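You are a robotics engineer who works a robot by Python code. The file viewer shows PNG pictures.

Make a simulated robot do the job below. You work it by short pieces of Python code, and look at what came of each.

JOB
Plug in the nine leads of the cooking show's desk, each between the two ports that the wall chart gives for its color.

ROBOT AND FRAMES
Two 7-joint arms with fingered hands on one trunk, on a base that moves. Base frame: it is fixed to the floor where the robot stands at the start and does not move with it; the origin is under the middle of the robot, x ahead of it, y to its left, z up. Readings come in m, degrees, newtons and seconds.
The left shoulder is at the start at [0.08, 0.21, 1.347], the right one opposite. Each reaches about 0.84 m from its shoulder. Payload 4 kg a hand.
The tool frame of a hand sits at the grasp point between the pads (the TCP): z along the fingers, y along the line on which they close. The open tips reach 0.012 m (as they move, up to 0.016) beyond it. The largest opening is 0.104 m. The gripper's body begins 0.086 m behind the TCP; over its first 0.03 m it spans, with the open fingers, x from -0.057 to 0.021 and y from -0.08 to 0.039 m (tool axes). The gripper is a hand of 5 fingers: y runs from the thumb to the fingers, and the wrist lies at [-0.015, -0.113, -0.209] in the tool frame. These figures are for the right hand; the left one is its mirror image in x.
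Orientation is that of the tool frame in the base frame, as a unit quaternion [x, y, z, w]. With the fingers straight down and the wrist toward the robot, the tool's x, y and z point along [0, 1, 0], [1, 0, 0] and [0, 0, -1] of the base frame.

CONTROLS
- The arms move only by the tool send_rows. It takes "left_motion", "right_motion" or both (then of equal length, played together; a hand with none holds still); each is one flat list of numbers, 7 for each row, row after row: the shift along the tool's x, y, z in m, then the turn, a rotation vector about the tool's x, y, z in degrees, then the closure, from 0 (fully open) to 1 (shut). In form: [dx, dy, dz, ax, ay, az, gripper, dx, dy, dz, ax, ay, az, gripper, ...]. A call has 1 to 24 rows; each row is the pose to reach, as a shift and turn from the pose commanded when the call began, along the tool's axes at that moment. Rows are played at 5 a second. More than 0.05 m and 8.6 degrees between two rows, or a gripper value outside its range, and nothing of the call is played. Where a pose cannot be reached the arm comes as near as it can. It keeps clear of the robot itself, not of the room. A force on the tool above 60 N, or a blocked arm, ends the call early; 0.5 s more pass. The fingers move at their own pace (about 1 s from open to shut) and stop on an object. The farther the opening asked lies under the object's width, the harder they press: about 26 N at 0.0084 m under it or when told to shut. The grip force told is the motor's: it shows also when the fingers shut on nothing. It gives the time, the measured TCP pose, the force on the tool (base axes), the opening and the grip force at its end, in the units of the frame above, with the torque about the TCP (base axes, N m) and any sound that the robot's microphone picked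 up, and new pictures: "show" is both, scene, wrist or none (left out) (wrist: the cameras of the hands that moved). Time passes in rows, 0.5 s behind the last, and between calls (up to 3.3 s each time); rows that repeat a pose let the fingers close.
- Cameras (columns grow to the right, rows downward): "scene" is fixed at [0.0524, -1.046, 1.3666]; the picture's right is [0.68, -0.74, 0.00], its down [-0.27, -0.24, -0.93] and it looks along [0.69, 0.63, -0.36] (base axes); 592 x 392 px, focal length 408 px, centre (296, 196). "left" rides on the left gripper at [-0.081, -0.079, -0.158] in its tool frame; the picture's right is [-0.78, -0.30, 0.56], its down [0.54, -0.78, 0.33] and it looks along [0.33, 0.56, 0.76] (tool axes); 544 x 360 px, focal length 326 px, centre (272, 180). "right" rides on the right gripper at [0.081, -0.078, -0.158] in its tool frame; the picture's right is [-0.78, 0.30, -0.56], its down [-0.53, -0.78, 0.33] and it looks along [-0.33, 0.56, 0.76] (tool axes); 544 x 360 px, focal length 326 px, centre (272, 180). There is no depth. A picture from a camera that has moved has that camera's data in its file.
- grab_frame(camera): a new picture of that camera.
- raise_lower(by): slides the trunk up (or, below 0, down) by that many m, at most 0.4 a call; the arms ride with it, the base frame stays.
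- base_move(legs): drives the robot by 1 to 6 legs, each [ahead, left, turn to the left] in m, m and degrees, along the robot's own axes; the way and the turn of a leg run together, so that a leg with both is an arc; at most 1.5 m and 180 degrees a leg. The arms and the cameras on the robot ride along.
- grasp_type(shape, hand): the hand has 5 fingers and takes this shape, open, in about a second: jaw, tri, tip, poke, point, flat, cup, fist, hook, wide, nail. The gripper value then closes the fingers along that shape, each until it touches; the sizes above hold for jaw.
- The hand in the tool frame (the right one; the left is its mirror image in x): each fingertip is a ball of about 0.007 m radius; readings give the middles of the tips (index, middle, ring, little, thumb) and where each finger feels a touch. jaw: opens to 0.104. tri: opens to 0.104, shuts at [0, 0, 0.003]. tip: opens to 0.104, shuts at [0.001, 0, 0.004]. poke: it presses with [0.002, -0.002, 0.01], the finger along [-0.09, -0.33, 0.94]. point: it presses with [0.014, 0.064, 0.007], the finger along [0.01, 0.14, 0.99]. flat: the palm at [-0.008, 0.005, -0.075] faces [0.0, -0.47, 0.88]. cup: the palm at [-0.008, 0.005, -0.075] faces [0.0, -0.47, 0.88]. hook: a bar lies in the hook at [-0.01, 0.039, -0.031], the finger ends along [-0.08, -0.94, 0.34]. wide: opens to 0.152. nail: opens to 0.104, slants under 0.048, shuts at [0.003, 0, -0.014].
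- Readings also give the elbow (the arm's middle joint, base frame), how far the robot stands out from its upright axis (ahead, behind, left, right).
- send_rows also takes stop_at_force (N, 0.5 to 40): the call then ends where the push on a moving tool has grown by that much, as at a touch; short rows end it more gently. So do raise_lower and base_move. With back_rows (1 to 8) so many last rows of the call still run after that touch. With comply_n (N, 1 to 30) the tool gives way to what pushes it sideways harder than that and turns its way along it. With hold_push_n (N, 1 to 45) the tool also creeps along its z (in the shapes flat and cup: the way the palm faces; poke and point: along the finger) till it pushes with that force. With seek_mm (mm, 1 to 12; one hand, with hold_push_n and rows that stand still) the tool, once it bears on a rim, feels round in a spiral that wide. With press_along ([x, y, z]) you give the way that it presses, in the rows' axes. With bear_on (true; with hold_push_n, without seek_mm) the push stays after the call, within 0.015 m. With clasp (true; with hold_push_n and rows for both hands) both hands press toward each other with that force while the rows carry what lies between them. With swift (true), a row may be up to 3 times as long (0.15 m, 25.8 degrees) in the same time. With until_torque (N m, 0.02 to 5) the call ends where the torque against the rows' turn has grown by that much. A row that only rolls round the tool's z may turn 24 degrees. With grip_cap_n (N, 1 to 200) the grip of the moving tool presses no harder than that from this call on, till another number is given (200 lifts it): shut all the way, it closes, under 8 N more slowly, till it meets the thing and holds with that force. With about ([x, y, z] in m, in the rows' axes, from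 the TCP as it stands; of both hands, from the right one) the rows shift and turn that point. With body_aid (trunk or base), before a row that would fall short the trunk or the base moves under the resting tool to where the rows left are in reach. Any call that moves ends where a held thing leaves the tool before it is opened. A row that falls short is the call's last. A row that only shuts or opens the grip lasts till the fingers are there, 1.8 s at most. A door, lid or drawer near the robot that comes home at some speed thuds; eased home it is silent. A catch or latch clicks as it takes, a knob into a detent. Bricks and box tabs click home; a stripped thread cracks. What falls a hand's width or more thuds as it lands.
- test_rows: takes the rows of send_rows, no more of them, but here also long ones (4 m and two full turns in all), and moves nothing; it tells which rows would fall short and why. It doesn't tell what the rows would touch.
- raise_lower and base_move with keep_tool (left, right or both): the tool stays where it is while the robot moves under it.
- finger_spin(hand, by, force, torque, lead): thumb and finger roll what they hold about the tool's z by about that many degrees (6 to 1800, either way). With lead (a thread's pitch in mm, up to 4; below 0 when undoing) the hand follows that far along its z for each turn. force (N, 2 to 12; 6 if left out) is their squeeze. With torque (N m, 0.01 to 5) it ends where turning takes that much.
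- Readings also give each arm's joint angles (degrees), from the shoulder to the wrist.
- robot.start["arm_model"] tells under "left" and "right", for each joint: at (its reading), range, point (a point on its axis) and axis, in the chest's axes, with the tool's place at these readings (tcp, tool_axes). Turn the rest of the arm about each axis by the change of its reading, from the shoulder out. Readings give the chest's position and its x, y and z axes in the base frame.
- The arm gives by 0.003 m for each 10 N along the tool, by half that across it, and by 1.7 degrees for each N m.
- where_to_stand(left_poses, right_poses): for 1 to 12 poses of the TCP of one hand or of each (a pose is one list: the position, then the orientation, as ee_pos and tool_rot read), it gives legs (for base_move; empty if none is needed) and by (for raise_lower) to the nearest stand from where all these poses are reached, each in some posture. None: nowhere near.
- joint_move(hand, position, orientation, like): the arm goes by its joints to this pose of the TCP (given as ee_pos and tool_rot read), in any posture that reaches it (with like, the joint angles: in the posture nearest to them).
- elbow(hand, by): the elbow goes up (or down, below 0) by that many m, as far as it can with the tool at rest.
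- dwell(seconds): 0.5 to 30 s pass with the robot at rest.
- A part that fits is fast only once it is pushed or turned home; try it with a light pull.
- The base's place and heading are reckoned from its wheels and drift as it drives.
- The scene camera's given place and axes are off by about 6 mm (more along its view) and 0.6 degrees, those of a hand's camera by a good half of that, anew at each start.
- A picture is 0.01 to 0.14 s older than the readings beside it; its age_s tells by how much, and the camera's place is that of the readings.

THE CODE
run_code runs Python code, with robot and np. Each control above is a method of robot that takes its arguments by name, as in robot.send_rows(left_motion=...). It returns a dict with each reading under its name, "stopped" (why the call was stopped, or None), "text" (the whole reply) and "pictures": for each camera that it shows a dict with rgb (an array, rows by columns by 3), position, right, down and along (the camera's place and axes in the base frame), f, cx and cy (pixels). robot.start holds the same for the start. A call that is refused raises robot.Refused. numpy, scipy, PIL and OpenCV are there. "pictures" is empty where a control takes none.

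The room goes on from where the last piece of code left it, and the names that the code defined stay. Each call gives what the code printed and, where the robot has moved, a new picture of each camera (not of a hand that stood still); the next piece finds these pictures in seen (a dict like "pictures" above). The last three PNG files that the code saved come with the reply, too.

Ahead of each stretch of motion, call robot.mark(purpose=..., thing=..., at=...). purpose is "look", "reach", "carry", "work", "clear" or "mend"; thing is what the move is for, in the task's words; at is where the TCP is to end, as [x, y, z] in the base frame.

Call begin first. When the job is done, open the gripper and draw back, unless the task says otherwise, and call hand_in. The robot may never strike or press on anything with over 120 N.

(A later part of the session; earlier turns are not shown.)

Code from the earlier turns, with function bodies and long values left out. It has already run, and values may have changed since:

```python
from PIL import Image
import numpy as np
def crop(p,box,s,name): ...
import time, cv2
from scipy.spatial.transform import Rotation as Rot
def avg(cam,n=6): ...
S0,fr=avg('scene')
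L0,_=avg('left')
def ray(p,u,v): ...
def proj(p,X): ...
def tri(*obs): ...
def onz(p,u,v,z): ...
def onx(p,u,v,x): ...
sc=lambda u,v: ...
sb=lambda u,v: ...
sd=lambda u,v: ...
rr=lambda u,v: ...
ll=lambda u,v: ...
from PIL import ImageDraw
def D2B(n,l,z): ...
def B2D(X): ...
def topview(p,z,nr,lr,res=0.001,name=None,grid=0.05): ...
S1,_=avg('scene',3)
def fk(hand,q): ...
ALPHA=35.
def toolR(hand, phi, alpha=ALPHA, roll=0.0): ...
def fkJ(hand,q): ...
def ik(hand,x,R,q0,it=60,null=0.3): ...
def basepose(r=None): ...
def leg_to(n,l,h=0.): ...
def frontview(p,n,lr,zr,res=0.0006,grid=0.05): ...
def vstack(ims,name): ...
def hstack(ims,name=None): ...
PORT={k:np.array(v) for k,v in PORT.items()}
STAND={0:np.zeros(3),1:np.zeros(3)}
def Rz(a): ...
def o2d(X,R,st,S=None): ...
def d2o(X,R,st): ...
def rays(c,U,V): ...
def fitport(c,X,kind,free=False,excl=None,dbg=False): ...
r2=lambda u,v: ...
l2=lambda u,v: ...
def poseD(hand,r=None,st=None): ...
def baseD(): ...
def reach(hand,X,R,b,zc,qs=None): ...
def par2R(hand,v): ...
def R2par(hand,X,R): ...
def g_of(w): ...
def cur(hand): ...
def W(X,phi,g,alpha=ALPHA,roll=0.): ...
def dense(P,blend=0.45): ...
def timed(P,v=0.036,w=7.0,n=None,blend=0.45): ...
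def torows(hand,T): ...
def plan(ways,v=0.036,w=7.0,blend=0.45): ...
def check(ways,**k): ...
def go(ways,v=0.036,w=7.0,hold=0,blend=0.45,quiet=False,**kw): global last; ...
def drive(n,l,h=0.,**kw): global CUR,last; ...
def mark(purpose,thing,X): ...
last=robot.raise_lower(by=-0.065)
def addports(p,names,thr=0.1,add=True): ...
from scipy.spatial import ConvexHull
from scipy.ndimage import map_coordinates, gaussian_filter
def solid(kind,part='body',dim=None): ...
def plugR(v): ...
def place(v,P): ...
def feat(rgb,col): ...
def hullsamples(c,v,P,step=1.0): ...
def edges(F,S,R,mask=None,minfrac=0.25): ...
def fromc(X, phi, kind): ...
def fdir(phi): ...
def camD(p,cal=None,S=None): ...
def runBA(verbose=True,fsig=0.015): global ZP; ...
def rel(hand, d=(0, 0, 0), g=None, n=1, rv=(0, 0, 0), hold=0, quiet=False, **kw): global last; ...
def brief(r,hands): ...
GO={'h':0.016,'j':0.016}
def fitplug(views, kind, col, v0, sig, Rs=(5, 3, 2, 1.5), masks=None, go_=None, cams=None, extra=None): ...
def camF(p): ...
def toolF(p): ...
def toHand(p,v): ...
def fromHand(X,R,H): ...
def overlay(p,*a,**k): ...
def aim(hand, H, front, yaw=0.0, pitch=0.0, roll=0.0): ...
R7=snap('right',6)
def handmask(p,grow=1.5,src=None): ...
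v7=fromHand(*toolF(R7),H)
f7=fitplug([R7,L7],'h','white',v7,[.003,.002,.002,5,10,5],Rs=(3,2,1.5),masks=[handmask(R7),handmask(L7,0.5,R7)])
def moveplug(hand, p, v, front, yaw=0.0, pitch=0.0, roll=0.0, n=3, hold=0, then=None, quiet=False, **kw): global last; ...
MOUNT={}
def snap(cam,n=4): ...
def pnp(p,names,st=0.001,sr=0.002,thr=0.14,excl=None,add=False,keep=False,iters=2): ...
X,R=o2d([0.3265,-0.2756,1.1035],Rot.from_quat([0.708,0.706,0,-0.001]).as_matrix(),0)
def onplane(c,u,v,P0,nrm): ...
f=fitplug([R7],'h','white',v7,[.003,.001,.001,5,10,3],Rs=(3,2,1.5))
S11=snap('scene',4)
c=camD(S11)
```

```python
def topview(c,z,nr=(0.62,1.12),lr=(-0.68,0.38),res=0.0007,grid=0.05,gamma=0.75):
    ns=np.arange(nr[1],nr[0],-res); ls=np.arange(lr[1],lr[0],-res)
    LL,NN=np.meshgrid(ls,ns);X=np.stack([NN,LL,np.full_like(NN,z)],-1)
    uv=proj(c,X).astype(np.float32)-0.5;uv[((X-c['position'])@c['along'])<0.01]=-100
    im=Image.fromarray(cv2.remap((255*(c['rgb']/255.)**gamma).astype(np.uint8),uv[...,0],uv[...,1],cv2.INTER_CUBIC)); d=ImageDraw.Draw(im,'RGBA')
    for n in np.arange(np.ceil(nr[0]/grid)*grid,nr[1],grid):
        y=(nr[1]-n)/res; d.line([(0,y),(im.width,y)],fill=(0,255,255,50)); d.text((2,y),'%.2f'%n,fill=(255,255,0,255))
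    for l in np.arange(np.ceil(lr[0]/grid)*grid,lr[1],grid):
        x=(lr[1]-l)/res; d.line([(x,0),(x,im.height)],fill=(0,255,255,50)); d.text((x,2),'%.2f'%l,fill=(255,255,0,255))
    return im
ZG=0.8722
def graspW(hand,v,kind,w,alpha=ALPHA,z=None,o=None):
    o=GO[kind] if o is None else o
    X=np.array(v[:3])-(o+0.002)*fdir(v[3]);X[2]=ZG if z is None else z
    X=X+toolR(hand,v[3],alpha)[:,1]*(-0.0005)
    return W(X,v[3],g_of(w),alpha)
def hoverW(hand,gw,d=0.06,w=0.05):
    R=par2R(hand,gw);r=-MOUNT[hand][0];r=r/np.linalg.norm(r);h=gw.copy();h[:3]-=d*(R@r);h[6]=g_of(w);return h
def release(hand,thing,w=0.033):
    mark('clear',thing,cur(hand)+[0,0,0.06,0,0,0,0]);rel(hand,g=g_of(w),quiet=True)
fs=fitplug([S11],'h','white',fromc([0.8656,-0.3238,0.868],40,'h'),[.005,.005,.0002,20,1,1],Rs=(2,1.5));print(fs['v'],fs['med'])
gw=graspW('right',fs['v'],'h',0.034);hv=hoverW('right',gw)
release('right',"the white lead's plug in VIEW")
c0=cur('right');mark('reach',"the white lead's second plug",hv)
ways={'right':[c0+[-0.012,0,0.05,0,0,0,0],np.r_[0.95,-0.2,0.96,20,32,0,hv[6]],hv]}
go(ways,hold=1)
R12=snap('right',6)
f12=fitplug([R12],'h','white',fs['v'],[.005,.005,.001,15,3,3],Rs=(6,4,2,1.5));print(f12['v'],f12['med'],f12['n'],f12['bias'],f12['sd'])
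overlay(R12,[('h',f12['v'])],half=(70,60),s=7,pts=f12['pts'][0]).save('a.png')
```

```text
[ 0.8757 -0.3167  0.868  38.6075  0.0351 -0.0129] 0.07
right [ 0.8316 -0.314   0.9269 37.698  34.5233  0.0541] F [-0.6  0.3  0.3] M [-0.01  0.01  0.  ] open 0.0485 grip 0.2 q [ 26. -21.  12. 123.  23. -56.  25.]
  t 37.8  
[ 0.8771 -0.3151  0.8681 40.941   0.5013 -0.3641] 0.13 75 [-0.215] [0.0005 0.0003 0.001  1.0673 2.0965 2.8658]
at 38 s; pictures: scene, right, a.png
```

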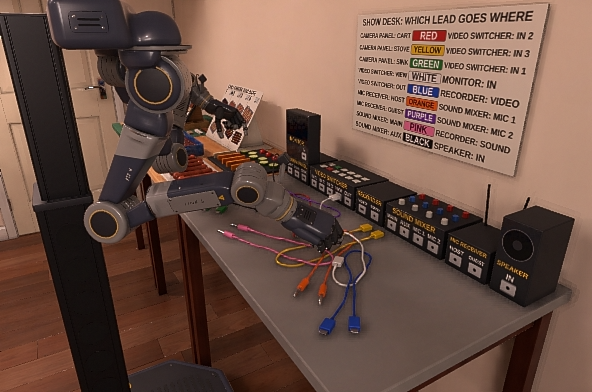

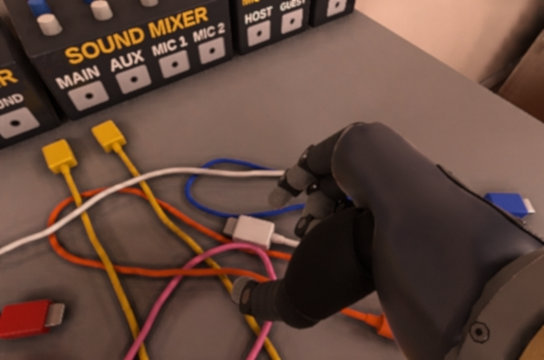

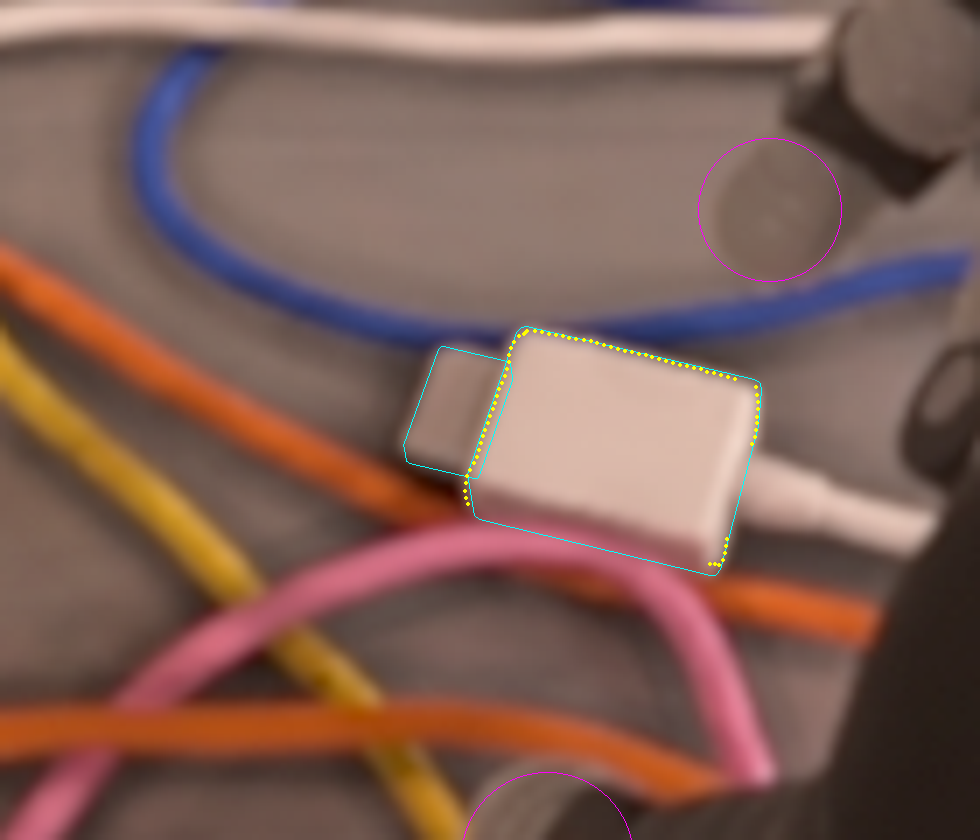

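```python
pnp(R12,['SOUND','MAIN','AUX','MIC1','MIC2','HOST','GUEST'],add=True)
f12=fitplug([R12],'h','white',f12['v'],[.005,.005,.0003,15,3,3],Rs=(3,2,1.5));print(f12['v'])
def tv(cs,z,cen,half,res,plugs=(),grid=0.02):
    ims=[]
    for c in cs:
        nr=(cen[0]-half,cen[0]+half);lr=(cen[1]-half,cen[1]+half)
        im=topview(c,z,nr,lr,res,grid);d=ImageDraw.Draw(im)
        for kind,v in plugs:
            for part in ['body','tip']:
                q=place(v,solid(kind,part));q=np.stack([(lr[1]-q[:,1])/res,(nr[1]-q[:,0])/res],1);h=ConvexHull(q).vertices
                d.line([tuple(a) for a in q[list(h)+[h[0]]]],fill=(0,255,255))
        ims.append(im)
    return hstack(ims)
tv([camF(R12),camD(S11)],0.8645,(0.85,-0.34),0.10,0.00025,[('h',f12['v'])]).save('a.png')
S12=snap('scene',4);topview(camD(S12),0.866).save('b.png')
overlay(S12,[('h',np.r_[PORT['VIEW'],0,0,0])],half=(30,25),s=14,ports=['VIEW']).save('c.png')
```

```text
pnp right [('SOUND', 0.07), ('MAIN', 0.07), ('AUX', 0.07), ('MIC1', 0.07), ('MIC2', 0.06), ('HOST', 0.07), ('GUEST', 0.08)] dropped [] fix [-1.1  0.2  0.7] [ 0.08 -0.    0.01] res [0.34 0.18 0.07 0.04 0.08 0.08 0.05]
[ 0.8762 -0.3147  0.8682 40.8378  1.0595 -0.7132]
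at 38 s; pictures: a.png, b.png, c.png
```

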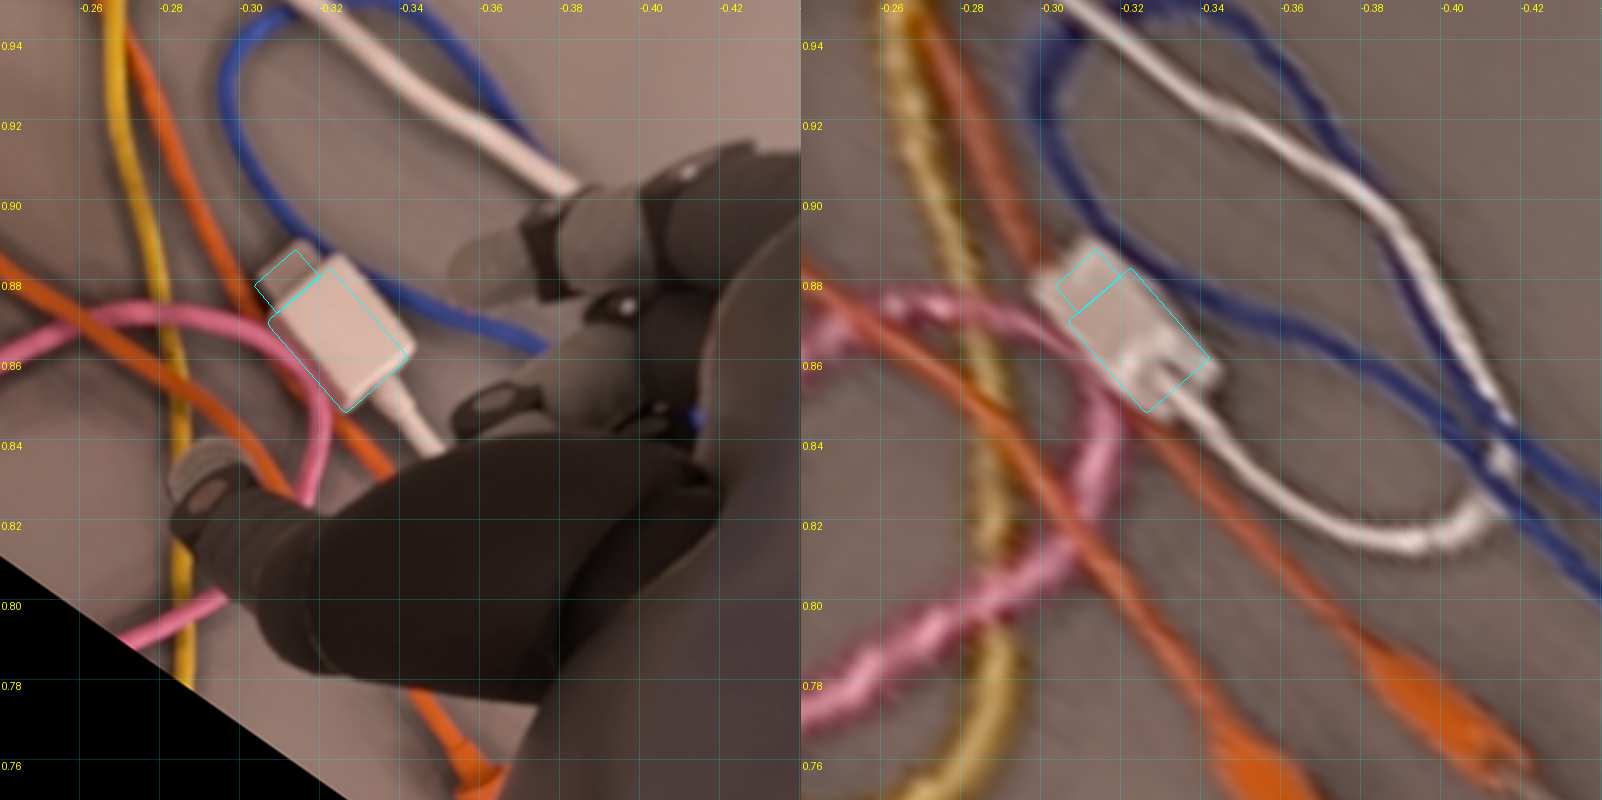

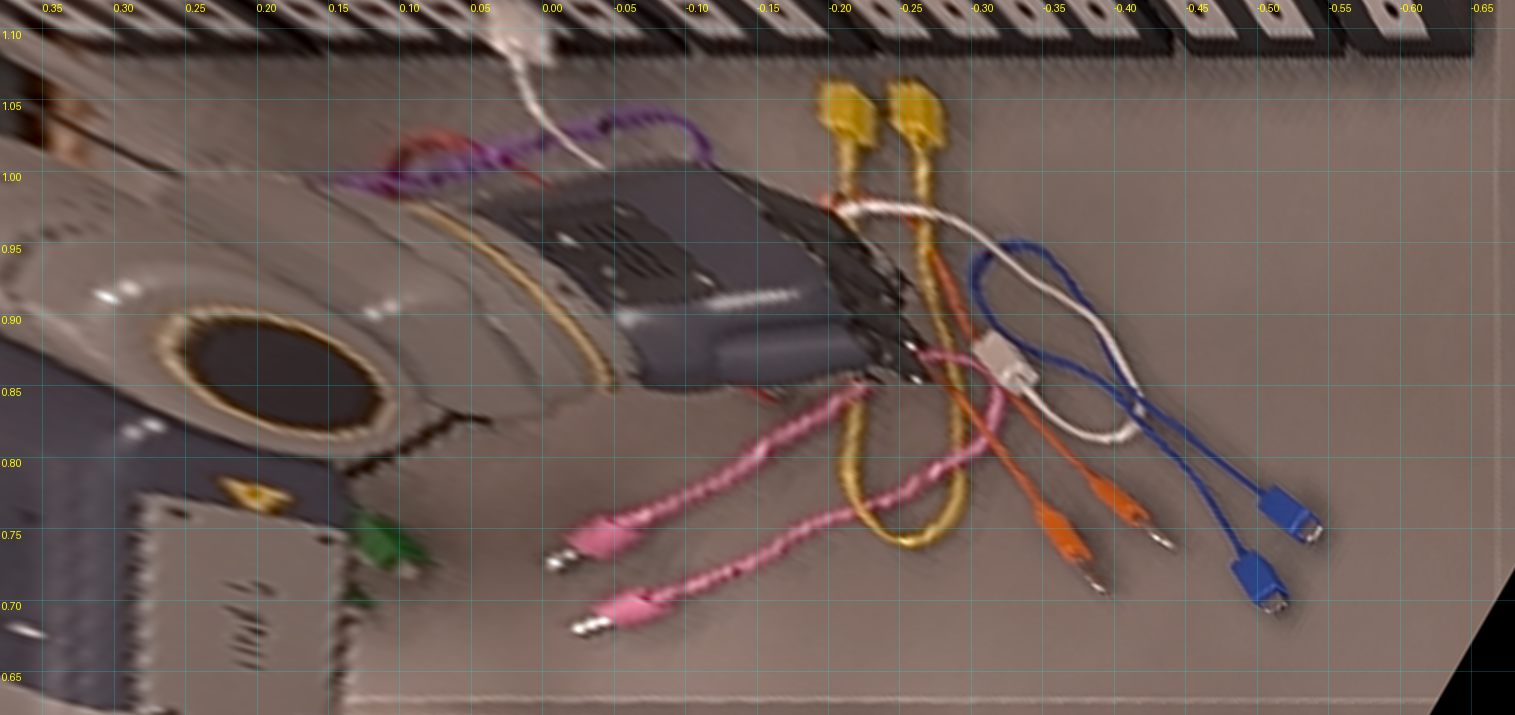

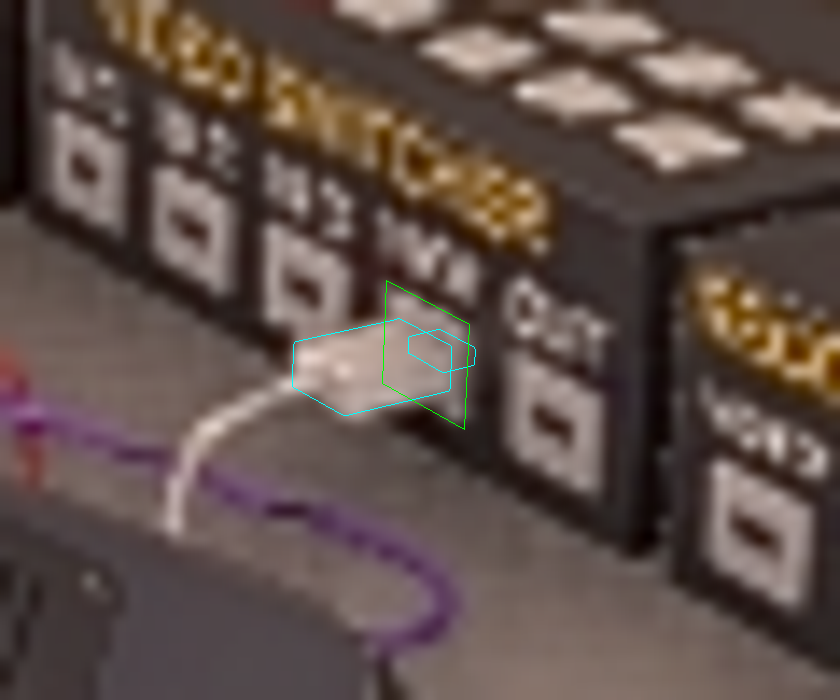

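```python
v=f12['v'];fd=fdir(v[3]);ed=fdir(v[3]+90)
def at(v,along,e,z,w,alpha=ALPHA,dphi=0.):
    X=np.array(v[:3])+(along-0.002)*fdir(v[3])+e*fdir(v[3]+90);X[2]=z;return W(X,v[3]+dphi,g_of(w),alpha)
mark('reach',"the white lead's second plug",at(v,-0.016,0,ZG,0.03))
go({'right':[at(v,-0.078,-0.010,0.905,0.012),at(v,-0.079,-0.011,0.884,0.012)]},v=0.025)
go({'right':[at(v,-0.079,-0.011,ZG+0.0007,0.012),at(v,-0.072,-0.009,ZG+0.0007,0.014),at(v,-0.046,0,ZG+0.0007,0.029),at(v,-0.016,0,ZG+0.0007,0.029)]},v=0.005,blend=0.3,stop_at_force=5)
R13=snap('right',6)
f13=fitplug([R13],'h','white',v,[.005,.005,.0003,15,2,2],Rs=(6,4,2,1.5));print(f13['v'],f13['med'],f13['n'],f13['bias'],f13['sd'])
overlay(R13,[('h',f13['v'])],half=(70,60),s=7,pts=f13['pts'][0]).save('a.png')
```

```text
right [ 0.8231 -0.3736  0.8862 40.9186 35.1     0.0368] F [ 0.7 -0.8 -0.2] M [-0.   -0.02  0.01] open 0.0107 grip 0.0 q [ 27. -14.  25. 109.  40. -60.   2.]
  t 39.4  
right [ 0.861  -0.3267  0.8716 40.9186 35.1     0.0368] F [-1.8 -0.9  3.7] M [0.09 0.1  0.05] open 0.026 grip 0.1 q [ 24. -15.  14. 108.  29. -50.  16.]
  t 43.3  {'right_touch': [None, None, None, None, [-0.0044, -0.024, 0.012]]}
[ 0.8781 -0.3128  0.8684 42.8339  1.5119 -0.6602] 0.16 67 [0.2132] [0.0009 0.0008 0.0003 1.2058 1.9764 1.9919]
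at 43 s; pictures: scene, right, a.png
```

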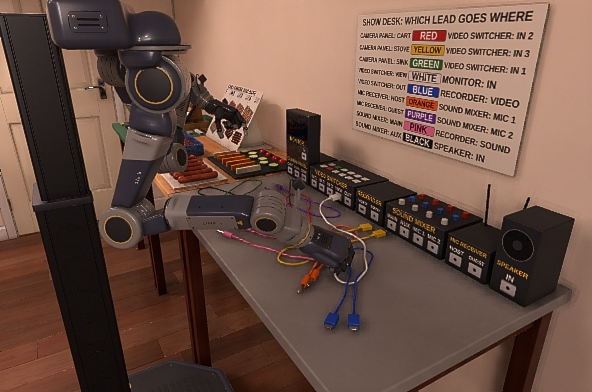

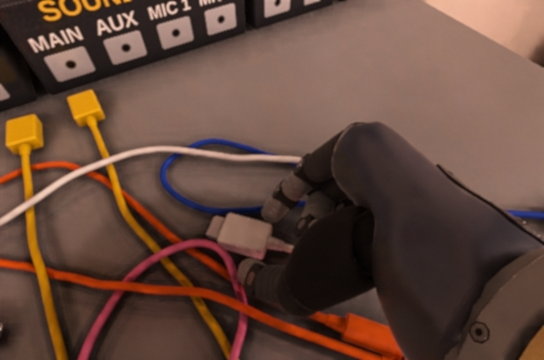

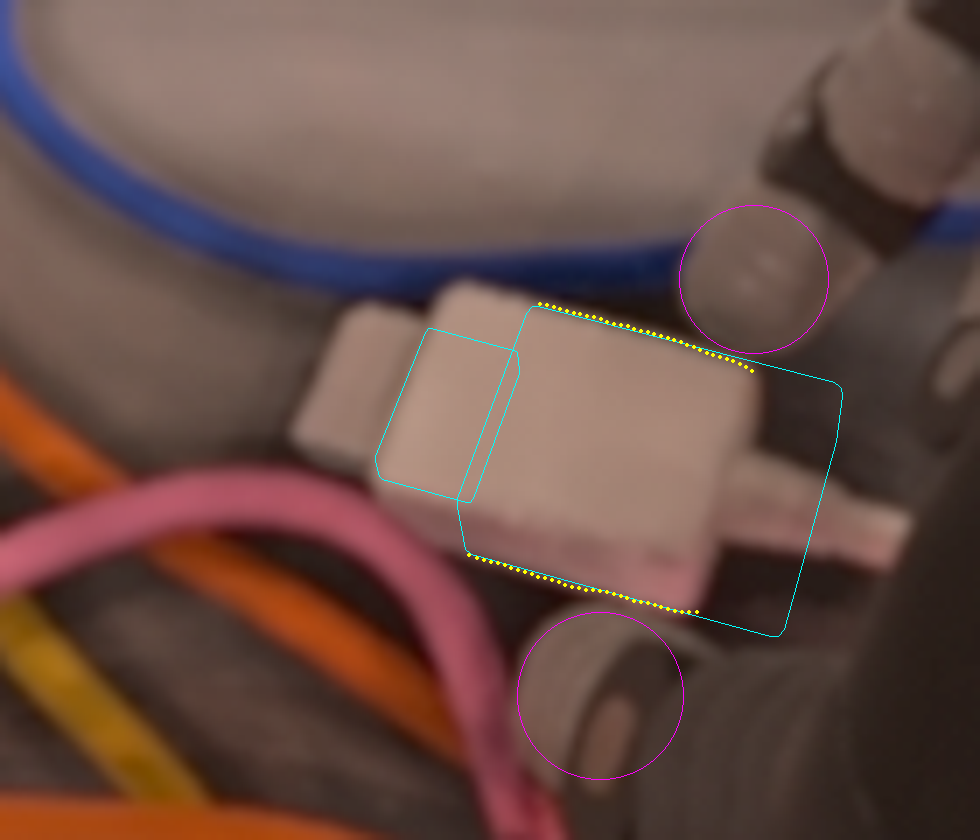

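```python
def coarse(p,kind,col,v,dr=0.012,dphi=12,mask=None,step=0.0015,sphi=4):
    c=camF(p);F=feat(p['rgb'],col);M=handmask(p) if mask is None else mask;P=solid(kind);best=[]
    for a in np.arange(-dphi,dphi+.1,sphi):
        g=np.array(v,float);ctr=place(g,np.array([-0.015,0,0]));g[3]+=a;g[:3]=ctr+plugR(g)@[0.015,0,0]
        S=hullsamples(c,g,P,1.5);Q=place(g,P);Y=Q[S[:,0].astype(int)]*(1-S[:,2:3])+Q[S[:,1].astype(int)]*S[:,2:3]
        ds=np.array([[x,y,0] for x in np.arange(-dr,dr+1e-6,step) for y in np.arange(-dr,dr+1e-6,step)])
        uv=proj(c,Y[None]+ds[:,None]);s=lambda o:map_coordinates(F,[uv[...,1]+S[:,4]*o-.5,uv[...,0]+S[:,3]*o-.5],order=1,mode='nearest')
        m=M[np.clip(uv[...,1].astype(int),0,F.shape[0]-1),np.clip(uv[...,0].astype(int),0,F.shape[1]-1)]
        d=(s(-1.5)-s(1.5));sc_=(np.sign(d)*np.sqrt(abs(d))*~m).sum(1);i=sc_.argmax();h=g.copy();h[:3]+=ds[i];best.append((sc_[i],h))
    return max(best,key=lambda a:a[0])[1]
def show(f): print(np.round(f['v'],4),'med',f['med'],'n',f['n'],'bias',np.round(f['bias'],2),'sd',np.round(f['sd'][:3]*1e3,1),np.round(f['sd'][3:],1))
pnp(R13,['MAIN','AUX','MIC1','MIC2'])
f13=fitplug([R13],'h','white',coarse(R13,'h','white',v,0.015),[.005,.005,.0003,15,2,2],Rs=(3,2,1.5));show(f13)
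X,R=toolF(R13);gw=graspW('right',f13['v'],'h',0.029);print(gw,X)
overlay(R13,[('h',f13['v'])],half=(70,60),s=7,pts=f13['pts'][0]).save('a.png')
```

```text
pnp right [('MAIN', 0.08), ('AUX', 0.07), ('MIC1', 0.07), ('MIC2', 0.07)] dropped [] fix [-0.8 -0.  -0. ] [-0.03  0.03 -0.  ] res [0.04 0.04 0.03 0.06]
[ 0.8831 -0.3077  0.8686 42.7483  2.4962 -0.4053] med 0.22 n 135 bias [0.1] sd [0.2 0.1 0.3] [0.7 1.3 1.8]
[ 0.8695 -0.3196  0.8722 42.7483 35.      0.      0.7212] [ 0.862  -0.3264  0.8731]
at 43 s; pictures: a.png
```

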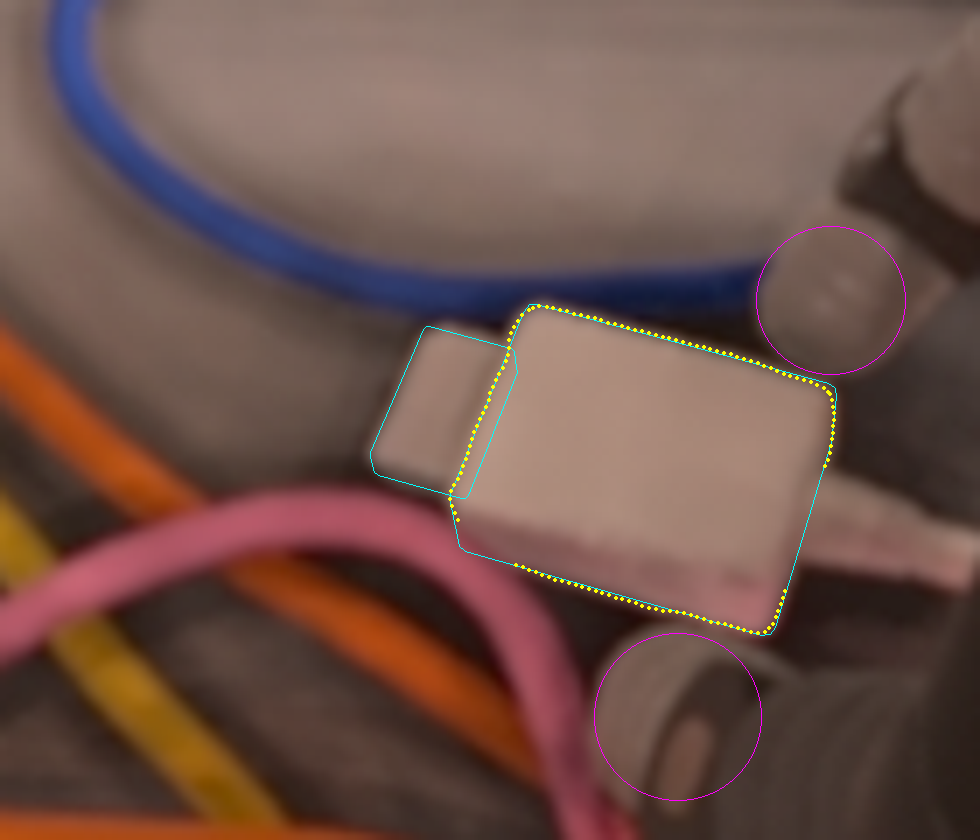

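```python
mark('reach',"the white lead's second plug",gw)
d=gw[:3]-X;d[2]=0.0003
rel('right',d*[1.05,1.05,1],n=3,quiet=True)
rel('right',g=1.0,hold=1);print(last['right_fingertips'])
R14=snap('right',6);pnp(R14,['MAIN','AUX','MIC1','MIC2'])
f14=fitplug([R14],'h','white',coarse(R14,'h','white',f13['v'],0.008),[.005,.005,.0003,15,2,2],Rs=(3,2,1.5));show(f14)
H=toHand(R14,f14['v']);print('grip point in tool',H[0]+H[1]@[-0.016,0,0])
overlay(R14,[('h',f14['v'])],half=(70,60),s=7,pts=f14['pts'][0]).save('a.png')
```

```text
right [ 0.87   -0.3205  0.8734 40.9186 35.1     0.0368] F [0.4 0.5 1.8] M [ 0.06 -0.01  0.  ] open 0.0112 grip 11.2 q [ 23. -15.  12. 108.  26. -49.  18.]
  t 45.9  {'left_mean force': [-0.2, 0.04, 0.42], 'right_mean force': [-0.28, 0.06, 1.67], 'right_touch': [[0.0008, 0.0088, 0.0038], None, None, None, [-0.0003, -0.0131, 0.0045]]}
[[0.0001, 0.0122, 0.0041], [-0.0091, -0.0046, -0.0541], [-0.0252, -0.0063, -0.0634], [-0.0357, -0.0087, -0.0677], [0.0007, -0.0179, 0.0044]]
pnp right [('MAIN', 0.08), ('AUX', 0.07), ('MIC1', 0.07), ('MIC2', 0.07)] dropped [] fix [ 0.3 -0.1 -0.5] [-0.01  0.02  0.01] res [0.04 0.03 0.04 0.03]
[ 0.882  -0.3043  0.8687 43.7241  2.7178 -0.5158] med 0.11 n 75 bias [0.05] sd [0.2 0.1 0.3] [0.7 1.4 1.9]
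grip point in tool [ 0.     -0.003   0.0058]
at 46 s; pictures: scene, right, a.png
```

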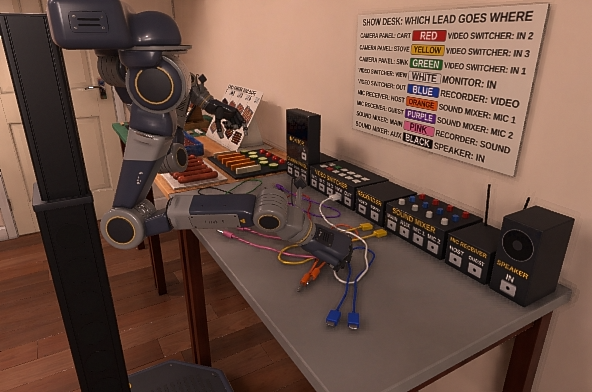

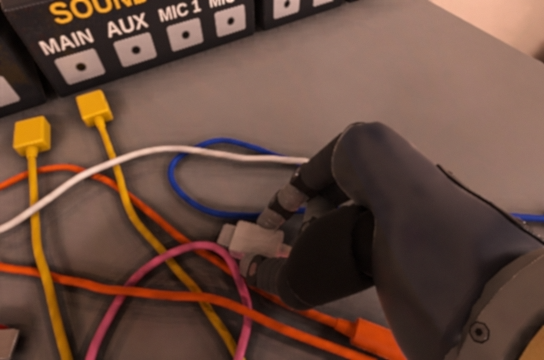

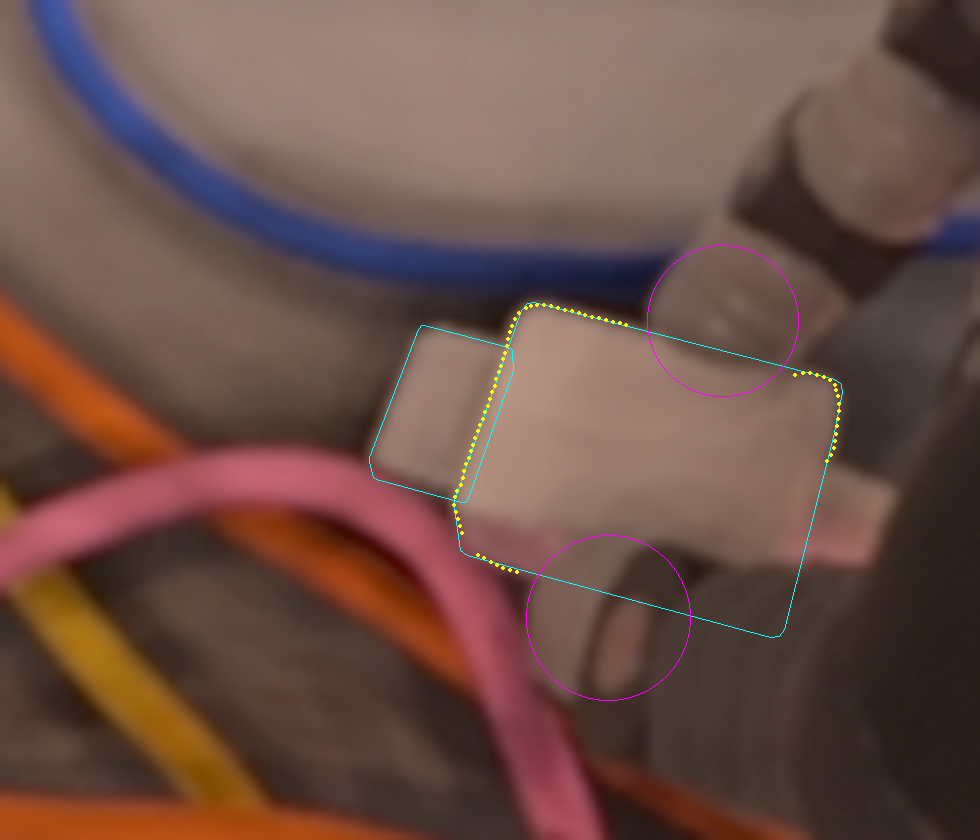

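```python
print('legs',onz(camD(L0),408,238,0),onz(camD(L0),388,244,0),onz(camD(S0),207,389,0), onz(camD(S0),213,388,0))
print('monitor top',[onx(camD(S0),u,v,1.085) for u,v in [(286.5,109.5),(308.5,115.5)]],'speaker',[onx(camD(S0),u,v,1.085) for u,v in [(503.5,216.5),(542,231.5)]])
qr=np.array(last['right_joint angles'])
for b in [(0.46,0.02,20),(0.46,0.02,35),(0.43,0.10,25),(0.41,0.15,20),(0.37,0.3,0),(0.37,0.25,15)]:
    for al in (25,35):
        q,e,m,el=reach('right',PORT['MON']+[-0.018,0,0.004],toolR('right',0,al),b,1.283,qr);print(b,al,np.round(q),round(e,3),round(m),el)
    for X in [(0.99,0.2,0.872),(0.94,0.18,0.872)]:
        q,e,m,el=reach('right',X,toolR('right',85),b,1.283,qr);print('   purple',np.round(q),round(e,3),round(m),el)
```

```text
legs [0.6809 0.296  0.    ] [0.6727 0.3709 0.    ] [0.6831 0.2896 0.    ] [0.7064 0.282  0.    ]
monitor top [array([1.085 , 0.3189, 1.111 ]), array([1.085 , 0.1665, 1.1133])] speaker [array([ 1.085 , -0.5697,  1.0298]), array([ 1.085 , -0.6473,  1.03  ])]
(0.46, 0.02, 20) 25 [-31.  74.  -9.   7. -31. -99. 151.] 0.0 5 [0.7841 0.0679 1.1806]
(0.46, 0.02, 20) 35 [-34.  65.   1.  20. -48. -99. 154.] 0.0 16 [0.7573 0.0638 1.1374]
   purple [  5.  15. -33.  82.  -8. -48.  70.] 0.0 65 [ 0.6679 -0.1441  0.9895]
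   purple [ 11.   5. -38.  92. -12. -49.  70.] 0.0 55 [ 0.6159 -0.1609  0.9831]
(0.46, 0.02, 35) 25 [ -30.   57.   34.   45.  -72. -102.  133.] 0.0 13 [0.7361 0.1171 1.1054]
(0.46, 0.02, 35) 35 [-33.  51.  31.  50. -73. -99. 140.] 0.0 16 [0.7178 0.104  1.0824]
   purple [ 13.   2. -19.  94.  -8. -48.  61.] 0.0 53 [ 0.6408 -0.115   0.9828]
   purple [ 18.  -8. -23. 103. -11. -46.  60.] 0.0 44 [ 0.5876 -0.1328  0.989 ]
(0.43, 0.1, 25) 25 [ -28.   55.   25.   45.  -64. -100.  128.] 0.0 15 [0.7225 0.1373 1.0968]
(0.43, 0.1, 25) 35 [-31.  49.  22.  51. -66. -96. 135.] 0.0 19 [0.7019 0.1254 1.0727]
   purple [ 12.   6. -14.  90.   7. -47.  43.] 0.0 57 [ 0.6026 -0.0585  0.983 ]
   purple [ 13.  -5. -14. 100.   6. -47.  40.] 0.0 47 [ 0.548  -0.0705  0.9857]
(0.41, 0.15, 20) 25 [-26.  55.  19.  44. -59. -98. 125.] 0.0 17 [0.7136 0.1516 1.0947]
(0.41, 0.15, 20) 35 [-28.  48.  17.  51. -62. -94. 132.] 0.0 21 [0.6914 0.1409 1.0695]
   purple [ 11.   9. -10.  86.  15. -48.  31.] 0.0 61 [ 0.5852 -0.0186  0.9843]
   purple [ 11.  -1.  -8.  97.  16. -49.  28.] 0.0 50 [ 0.5314 -0.0265  0.9836]
(0.37, 0.3, 0) 25 [-21.  64.  -5.  26. -39. -86. 124.] 0.0 24 [0.691  0.1839 1.1335]
(0.37, 0.3, 0) 35 [-23.  55.  -2.  38. -46. -82. 129.] 0.0 33 [0.6634 0.182  1.095 ]
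   purple [  7.  27.  -9.  64.  35. -51.   7.] 0.0 62 [0.566  0.0728 1.0076]
   purple [  8.  18.  -4.  77.  34. -56.   4.] 0.0 59 [0.5186 0.0787 0.9914]
(0.37, 0.25, 15) 25 [-17.  54.  12.  45. -53. -92. 118.] 0.0 23 [0.693  0.1934 1.0909]
(0.37, 0.25, 15) 35 [-19.  47.  10.  53. -55. -87. 124.] 0.0 28 [0.6683 0.1843 1.0638]
   purple [ 14.  17.  -0.  78.  29. -53.  10.] 0.0 62 [0.5681 0.0695 0.9907]
   purple [ 14.   8.   4.  88.  30. -57.   7.] 0.0 58 [0.5194 0.0697 0.9834]
at 46 s; pictures: none, as the robot has not moved
```

```python
c0=cur('right')
mark('carry',"the white lead's second plug to MONITOR: IN",PORT['MON']+[-0.045,0,0.004])
go({'right':[c0+[0.005,0.005,0.06,0,0,0,0],W([0.955,-0.17,0.955],0,1)]},v=0.03)
print(last['right_fingertips'])
if last['right_opening']>0.005 and not last['stopped']:
    drive(0.43,0.075,30);brief(last,['right'])
```

```text
right [ 0.9559 -0.1693  0.9522  0.0576 35.0713  0.0205] F [-0.4 -0.4  0.1] M [ 0.01  0.   -0.03] open 0.012 grip 11.9 q [   1.   14.  -31.  100.  -42. -100.  120.]
  t 48.5  {'right_touch': [[0.0011, 0.0087, 0.0043], None, None, None, [0.0025, -0.0118, 0.0024]]}
[[0.0001, 0.0122, 0.0041], [-0.0086, -0.0021, -0.0597], [-0.0251, -0.0041, -0.0661], [-0.0378, -0.0047, -0.0713], [0.0021, -0.0175, 0.0026]]
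base [ 0.429   0.077  29.5969] None
right [ 0.9583  0.162   0.9524 29.7563 34.9893 -0.1957] F [-0.  -0.6  0.1] M [0.02 0.01 0.01] open 0.012 grip 11.3 q [   1.   15.  -31.   99.  -42. -100.  120.]
  t 50.5  {'right_touch': [[-0.0004, 0.0091, 0.0037], None, None, None, [-0.0007, -0.0124, 0.0025]]}
at 51 s; pictures: scene, right, left
```

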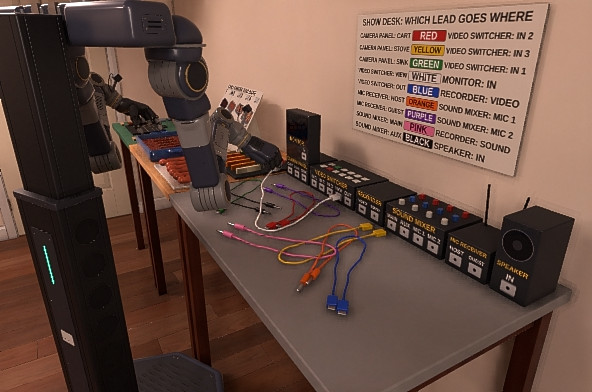

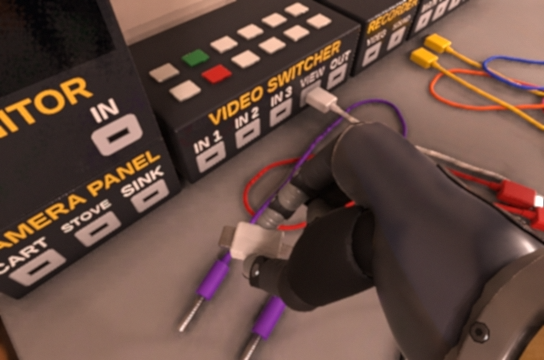

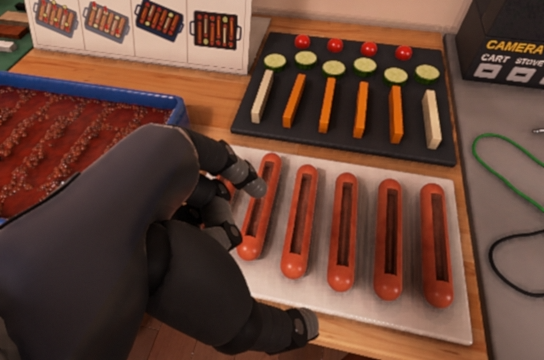

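```python
def register(p,names,thr=0.14,st=(0.006,0.006,0.001)):
    pnp(p,names,st=st,sr=0.004,thr=thr,iters=3,add=True)
    # fold the fix into the stand (position of the camera and yaw)
    t,Q=p.pop('fix');o=camD(p)['position'];a=np.arctan2(Q[1,0],Q[0,0]);STAND[p['st']][2]+=a
    STAND[p['st']][:2]+=(o+t-camD(p)['position'])[:2]
    pnp(p,names,thr=thr,iters=1)
R15=snap('right',6);L15=snap('left',4);S15=snap('scene',4)
register(R15,['CART','STOVE','SINK','MON','IN1','IN2','IN3','OUT','VIDEO','SOUND'])
v=fromHand(*toolF(R15),H);print('pred',v)
f15=fitplug([R15],'h','white',v,[.002,.0015,.001,5,12,4],Rs=(5,3,2,1.5));show(f15)
H=toHand(R15,f15['v']);print('grip point in tool',H[0]+H[1]@[-0.016,0,0])
hstack([overlay(R15,[('h',f15['v'])],half=(50,50),s=8,pts=f15['pts'][0]),overlay(S15,[('h',f15['v'])],half=(20,20),s=20)],'a.png')
topview(camD(S15),0.866).save('b.png')
```

```text
pnp right [('CART', 0.08), ('STOVE', 0.08), ('SINK', 0.08), ('MON', 0.09), ('IN1', 0.07), ('IN2', 0.07), ('IN3', 0.09), ('VIDEO', 0.07), ('SOUND', 0.08)] dropped [('OUT', 0.2)] fix [-1.2  0.6  0. ] [ 0.08 -0.18  0.23] res [0.65 0.64 0.33 0.21 0.12 0.14 0.05 0.02 0.06]
pnp right [('STOVE', 0.08), ('SINK', 0.08), ('MON', 0.09), ('IN1', 0.08), ('IN2', 0.07), ('IN3', 0.09), ('VIDEO', 0.07), ('SOUND', 0.08)] dropped [('OUT', 0.19), ('CART', 'out')] fix [ 1.4  0.4 -0.4] [-0.02 -0.04 -0.08] res [0.1  0.07 0.22 0.09 0.1  0.05 0.01 0.08]
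pred [ 0.9729  0.1792  0.9489 32.8364  2.6309 -0.6316]
[ 0.972   0.1794  0.9487 34.5402  2.6103 -2.157 ] med 0.1 n 72 bias [-0.18] sd [0.4 0.3 0.9] [0.9 2.4 3.1]
grip point in tool [-0.0006 -0.0032  0.0055]
at 51 s; pictures: a.png, b.png
```

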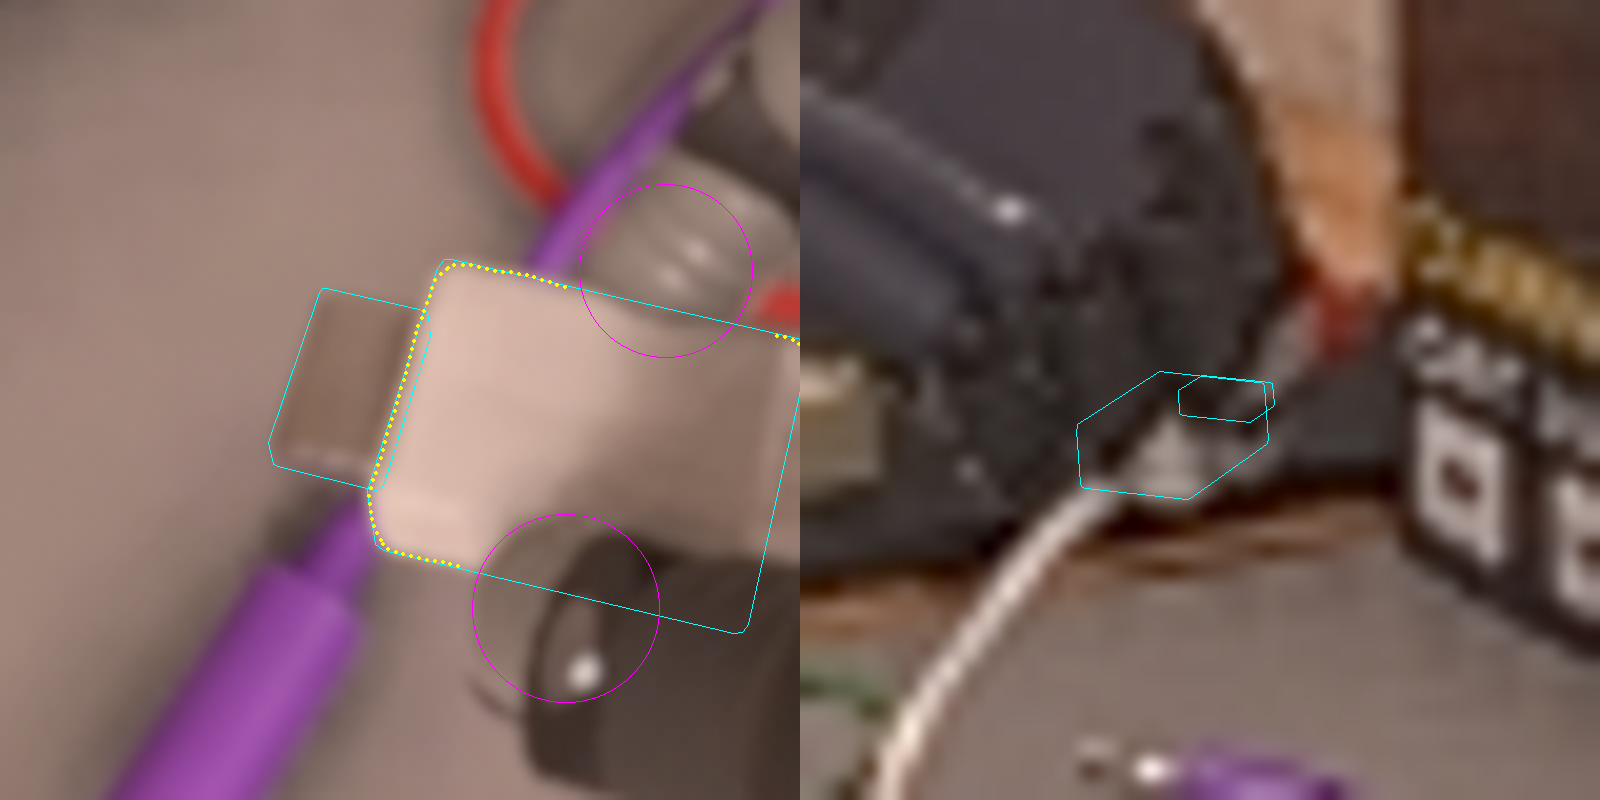

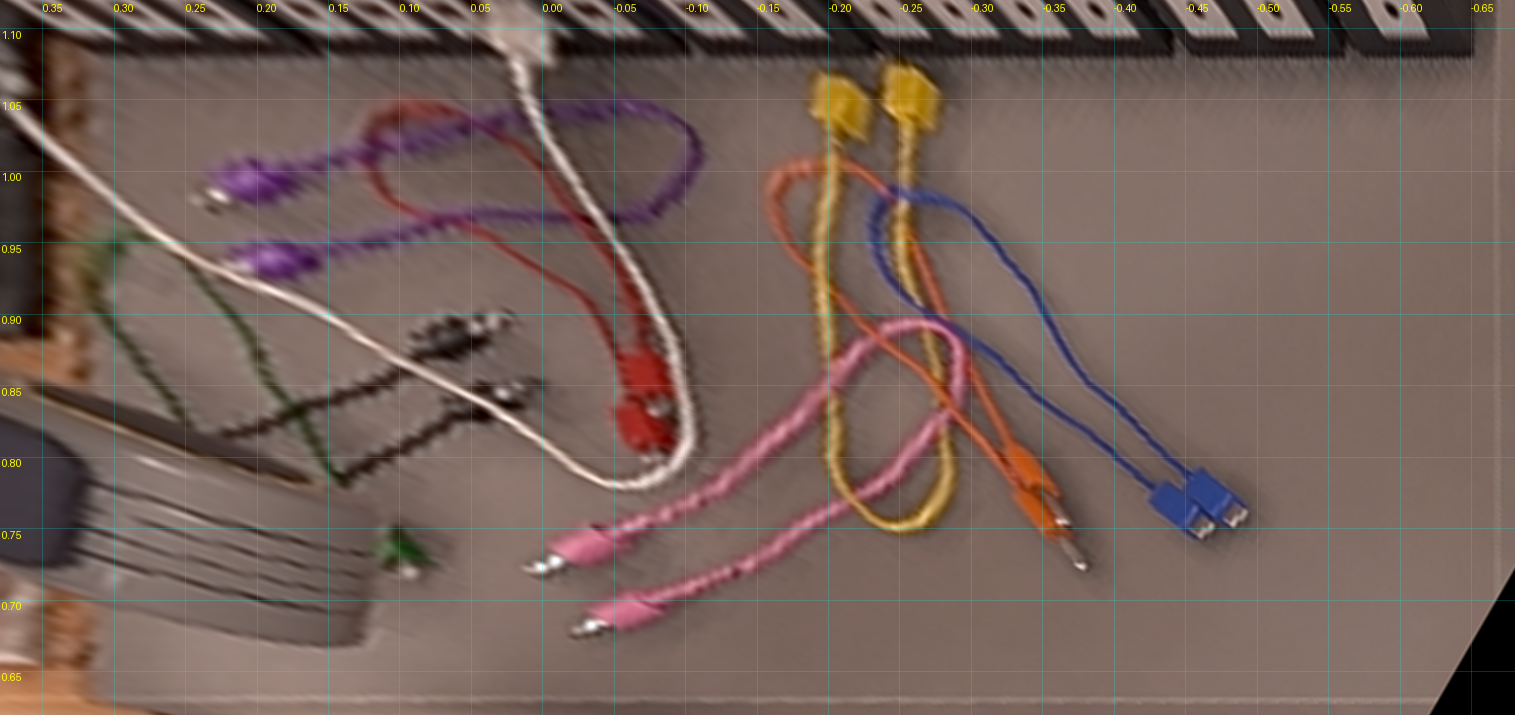

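```python
pp=runBA(fsig=0.003)
pnp(R15,['CART','STOVE','SINK','MON','IN1','IN2','IN3','VIDEO','SOUND'])
f15=fitplug([R15],'h','white',fromHand(*toolF(R15),H),[.002,.0015,.001,5,12,4],Rs=(3,2,1.5));show(f15)
H=toHand(R15,f15['v'])
pre=aim('right',H,PORT['MON']-[0.024,0,0]);print(pre)
ways={'right':[pre+[-0.035,0,0,2,0,0,0],pre]}
check(ways)
mark('carry',"the white lead's second plug to MONITOR: IN",pre)
go(ways,v=0.025,hold=1)
R16=snap('right',6);pnp(R16,['CART','STOVE','SINK','MON','IN1','IN2','IN3'])
v=fromHand(*toolF(R16),H);print('pred',v)
f16=fitplug([R16],'h','white',v,[.002,.0015,.001,5,12,4],Rs=(5,3,2,1.5));show(f16);print(PORT['MON'])
overlay(R16,[('h',f16['v'])],half=(75,60),s=8,pts=f16['pts'][0],ports=['MON','SINK']).save('a.png')
```

```text
cost 39.937411582178896
scene [ 4.6 -0.8  6.6] [-0.42  0.23  0.02] 0.0006 sd [3.1 2.5 4. ] [0.09 0.16 0.13] 0.0025
left [ 0.8 -3.4  3.4] [ 0.01 -0.08  0.21] -0.0008 sd [1.5 1.1 1.8] [0.13 0.1  0.11] 0.0026
right [  1.8   0.1 -11.1] [ 0.26 -0.01 -0.03] 0.0024 sd [0.8 0.7 1.6] [0.08 0.08 0.09] 0.002
stand 1 [ -9.5 -14.8] 0.82 sd [0.9 2. ]
stand 2 [ -8.8 -14.8] 0.81 sd [0.7 1.4]
stand 3 [ -9.5 -15.4] 0.94 sd [0.9 1.7]
z port,jack,hdmi [0.8842 0.866  0.8666] [0.0011 0.0014 0.0014]
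{'CART': 0.293, 'STOVE': 0.243, 'SINK': 0.1929, 'MON': 0.193, 'IN1': 0.1239, 'IN2': 0.076, 'IN3': 0.028, 'VIEW': -0.02, 'OUT': -0.068, 'VIDEO': -0.1392, 'SOUND': -0.1954, 'MAIN': -0.2656, 'AUX': -0.3138, 'MIC1': -0.3619, 'MIC2': -0.4101, 'HOST': -0.4772, 'GUEST': -0.5295, 'SPK': -0.6088} 0.9641075446066645
rms [('s', 0.21), ('r', 0.25), ('r', 0.16), ('l', 0.12), ('r', 0.04), ('l', 0.03), ('r', 0.04), ('l', 0.04), ('r', 0.06), ('r', 0.02), ('r', 0.08), ('r', 0.03), ('l', 0.15)]
pnp right [('CART', 0.07), ('STOVE', 0.08), ('SINK', 0.08), ('MON', 0.09), ('IN1', 0.07), ('IN2', 0.07), ('IN3', 0.09), ('VIDEO', 0.07), ('SOUND', 0.08)] dropped [] fix [-0.  -0.  -0.1] [-0.02 -0.    0.01] res [0.02 0.02 0.02 0.03 0.04 0.07 0.04 0.03 0.04]
[ 0.9717  0.1798  0.9489 34.5186  2.5616 -3.1009] med 0.09 n 70 bias [-0.22] sd [0.4 0.3 0.9] [0.9 2.4 3. ]
[ 1.0428  0.1901  0.9691 -4.6257 32.189   2.7696  1.    ]
8 rows: every row is in reach
right fingertips at the last pose, as now bent (base frame): [[1.062, -0.121, 0.966], [1.03, -0.094, 1.016], [1.014, -0.086, 1.012], [1.003, -0.08, 1.01], [1.072, -0.093, 0.968]]
right [ 1.0425  0.1911  0.9713 -4.4885 32.1984  2.9763] F [-0.6 -0.1 -0.7] M [-0.   -0.03  0.03] open 0.0121 grip 11.5 q [ -16.   46.   -6.   58.  -42. -112.  142.]
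  t 52.9  {'right_touch': [[0.0002, 0.0087, 0.0037], None, None, None, [-0.0002, -0.0116, 0.0027]]}
pnp right [('STOVE', 0.11), ('SINK', 0.11), ('MON', 0.1), ('IN1', 0.08), ('IN2', 0.1)] dropped [('CART', None), ('IN3', 'out')] fix [ 0.2  0.9 -0.5] [ 0.22  0.15 -0.  ] res [0.08 0.17 0.18 0.26 0.59]
pred [ 1.0614  0.1958  0.966   0.3091 -0.0205  0.4368]
[ 1.062   0.1948  0.967  -0.4949  3.8403  1.652 ] med 0.17 n 67 bias [-0.52] sd [0.2 0.4 0.9] [0.8 2.5 3.7]
[1.085  0.193  0.9641]
at 53 s; pictures: scene, right, a.png
```

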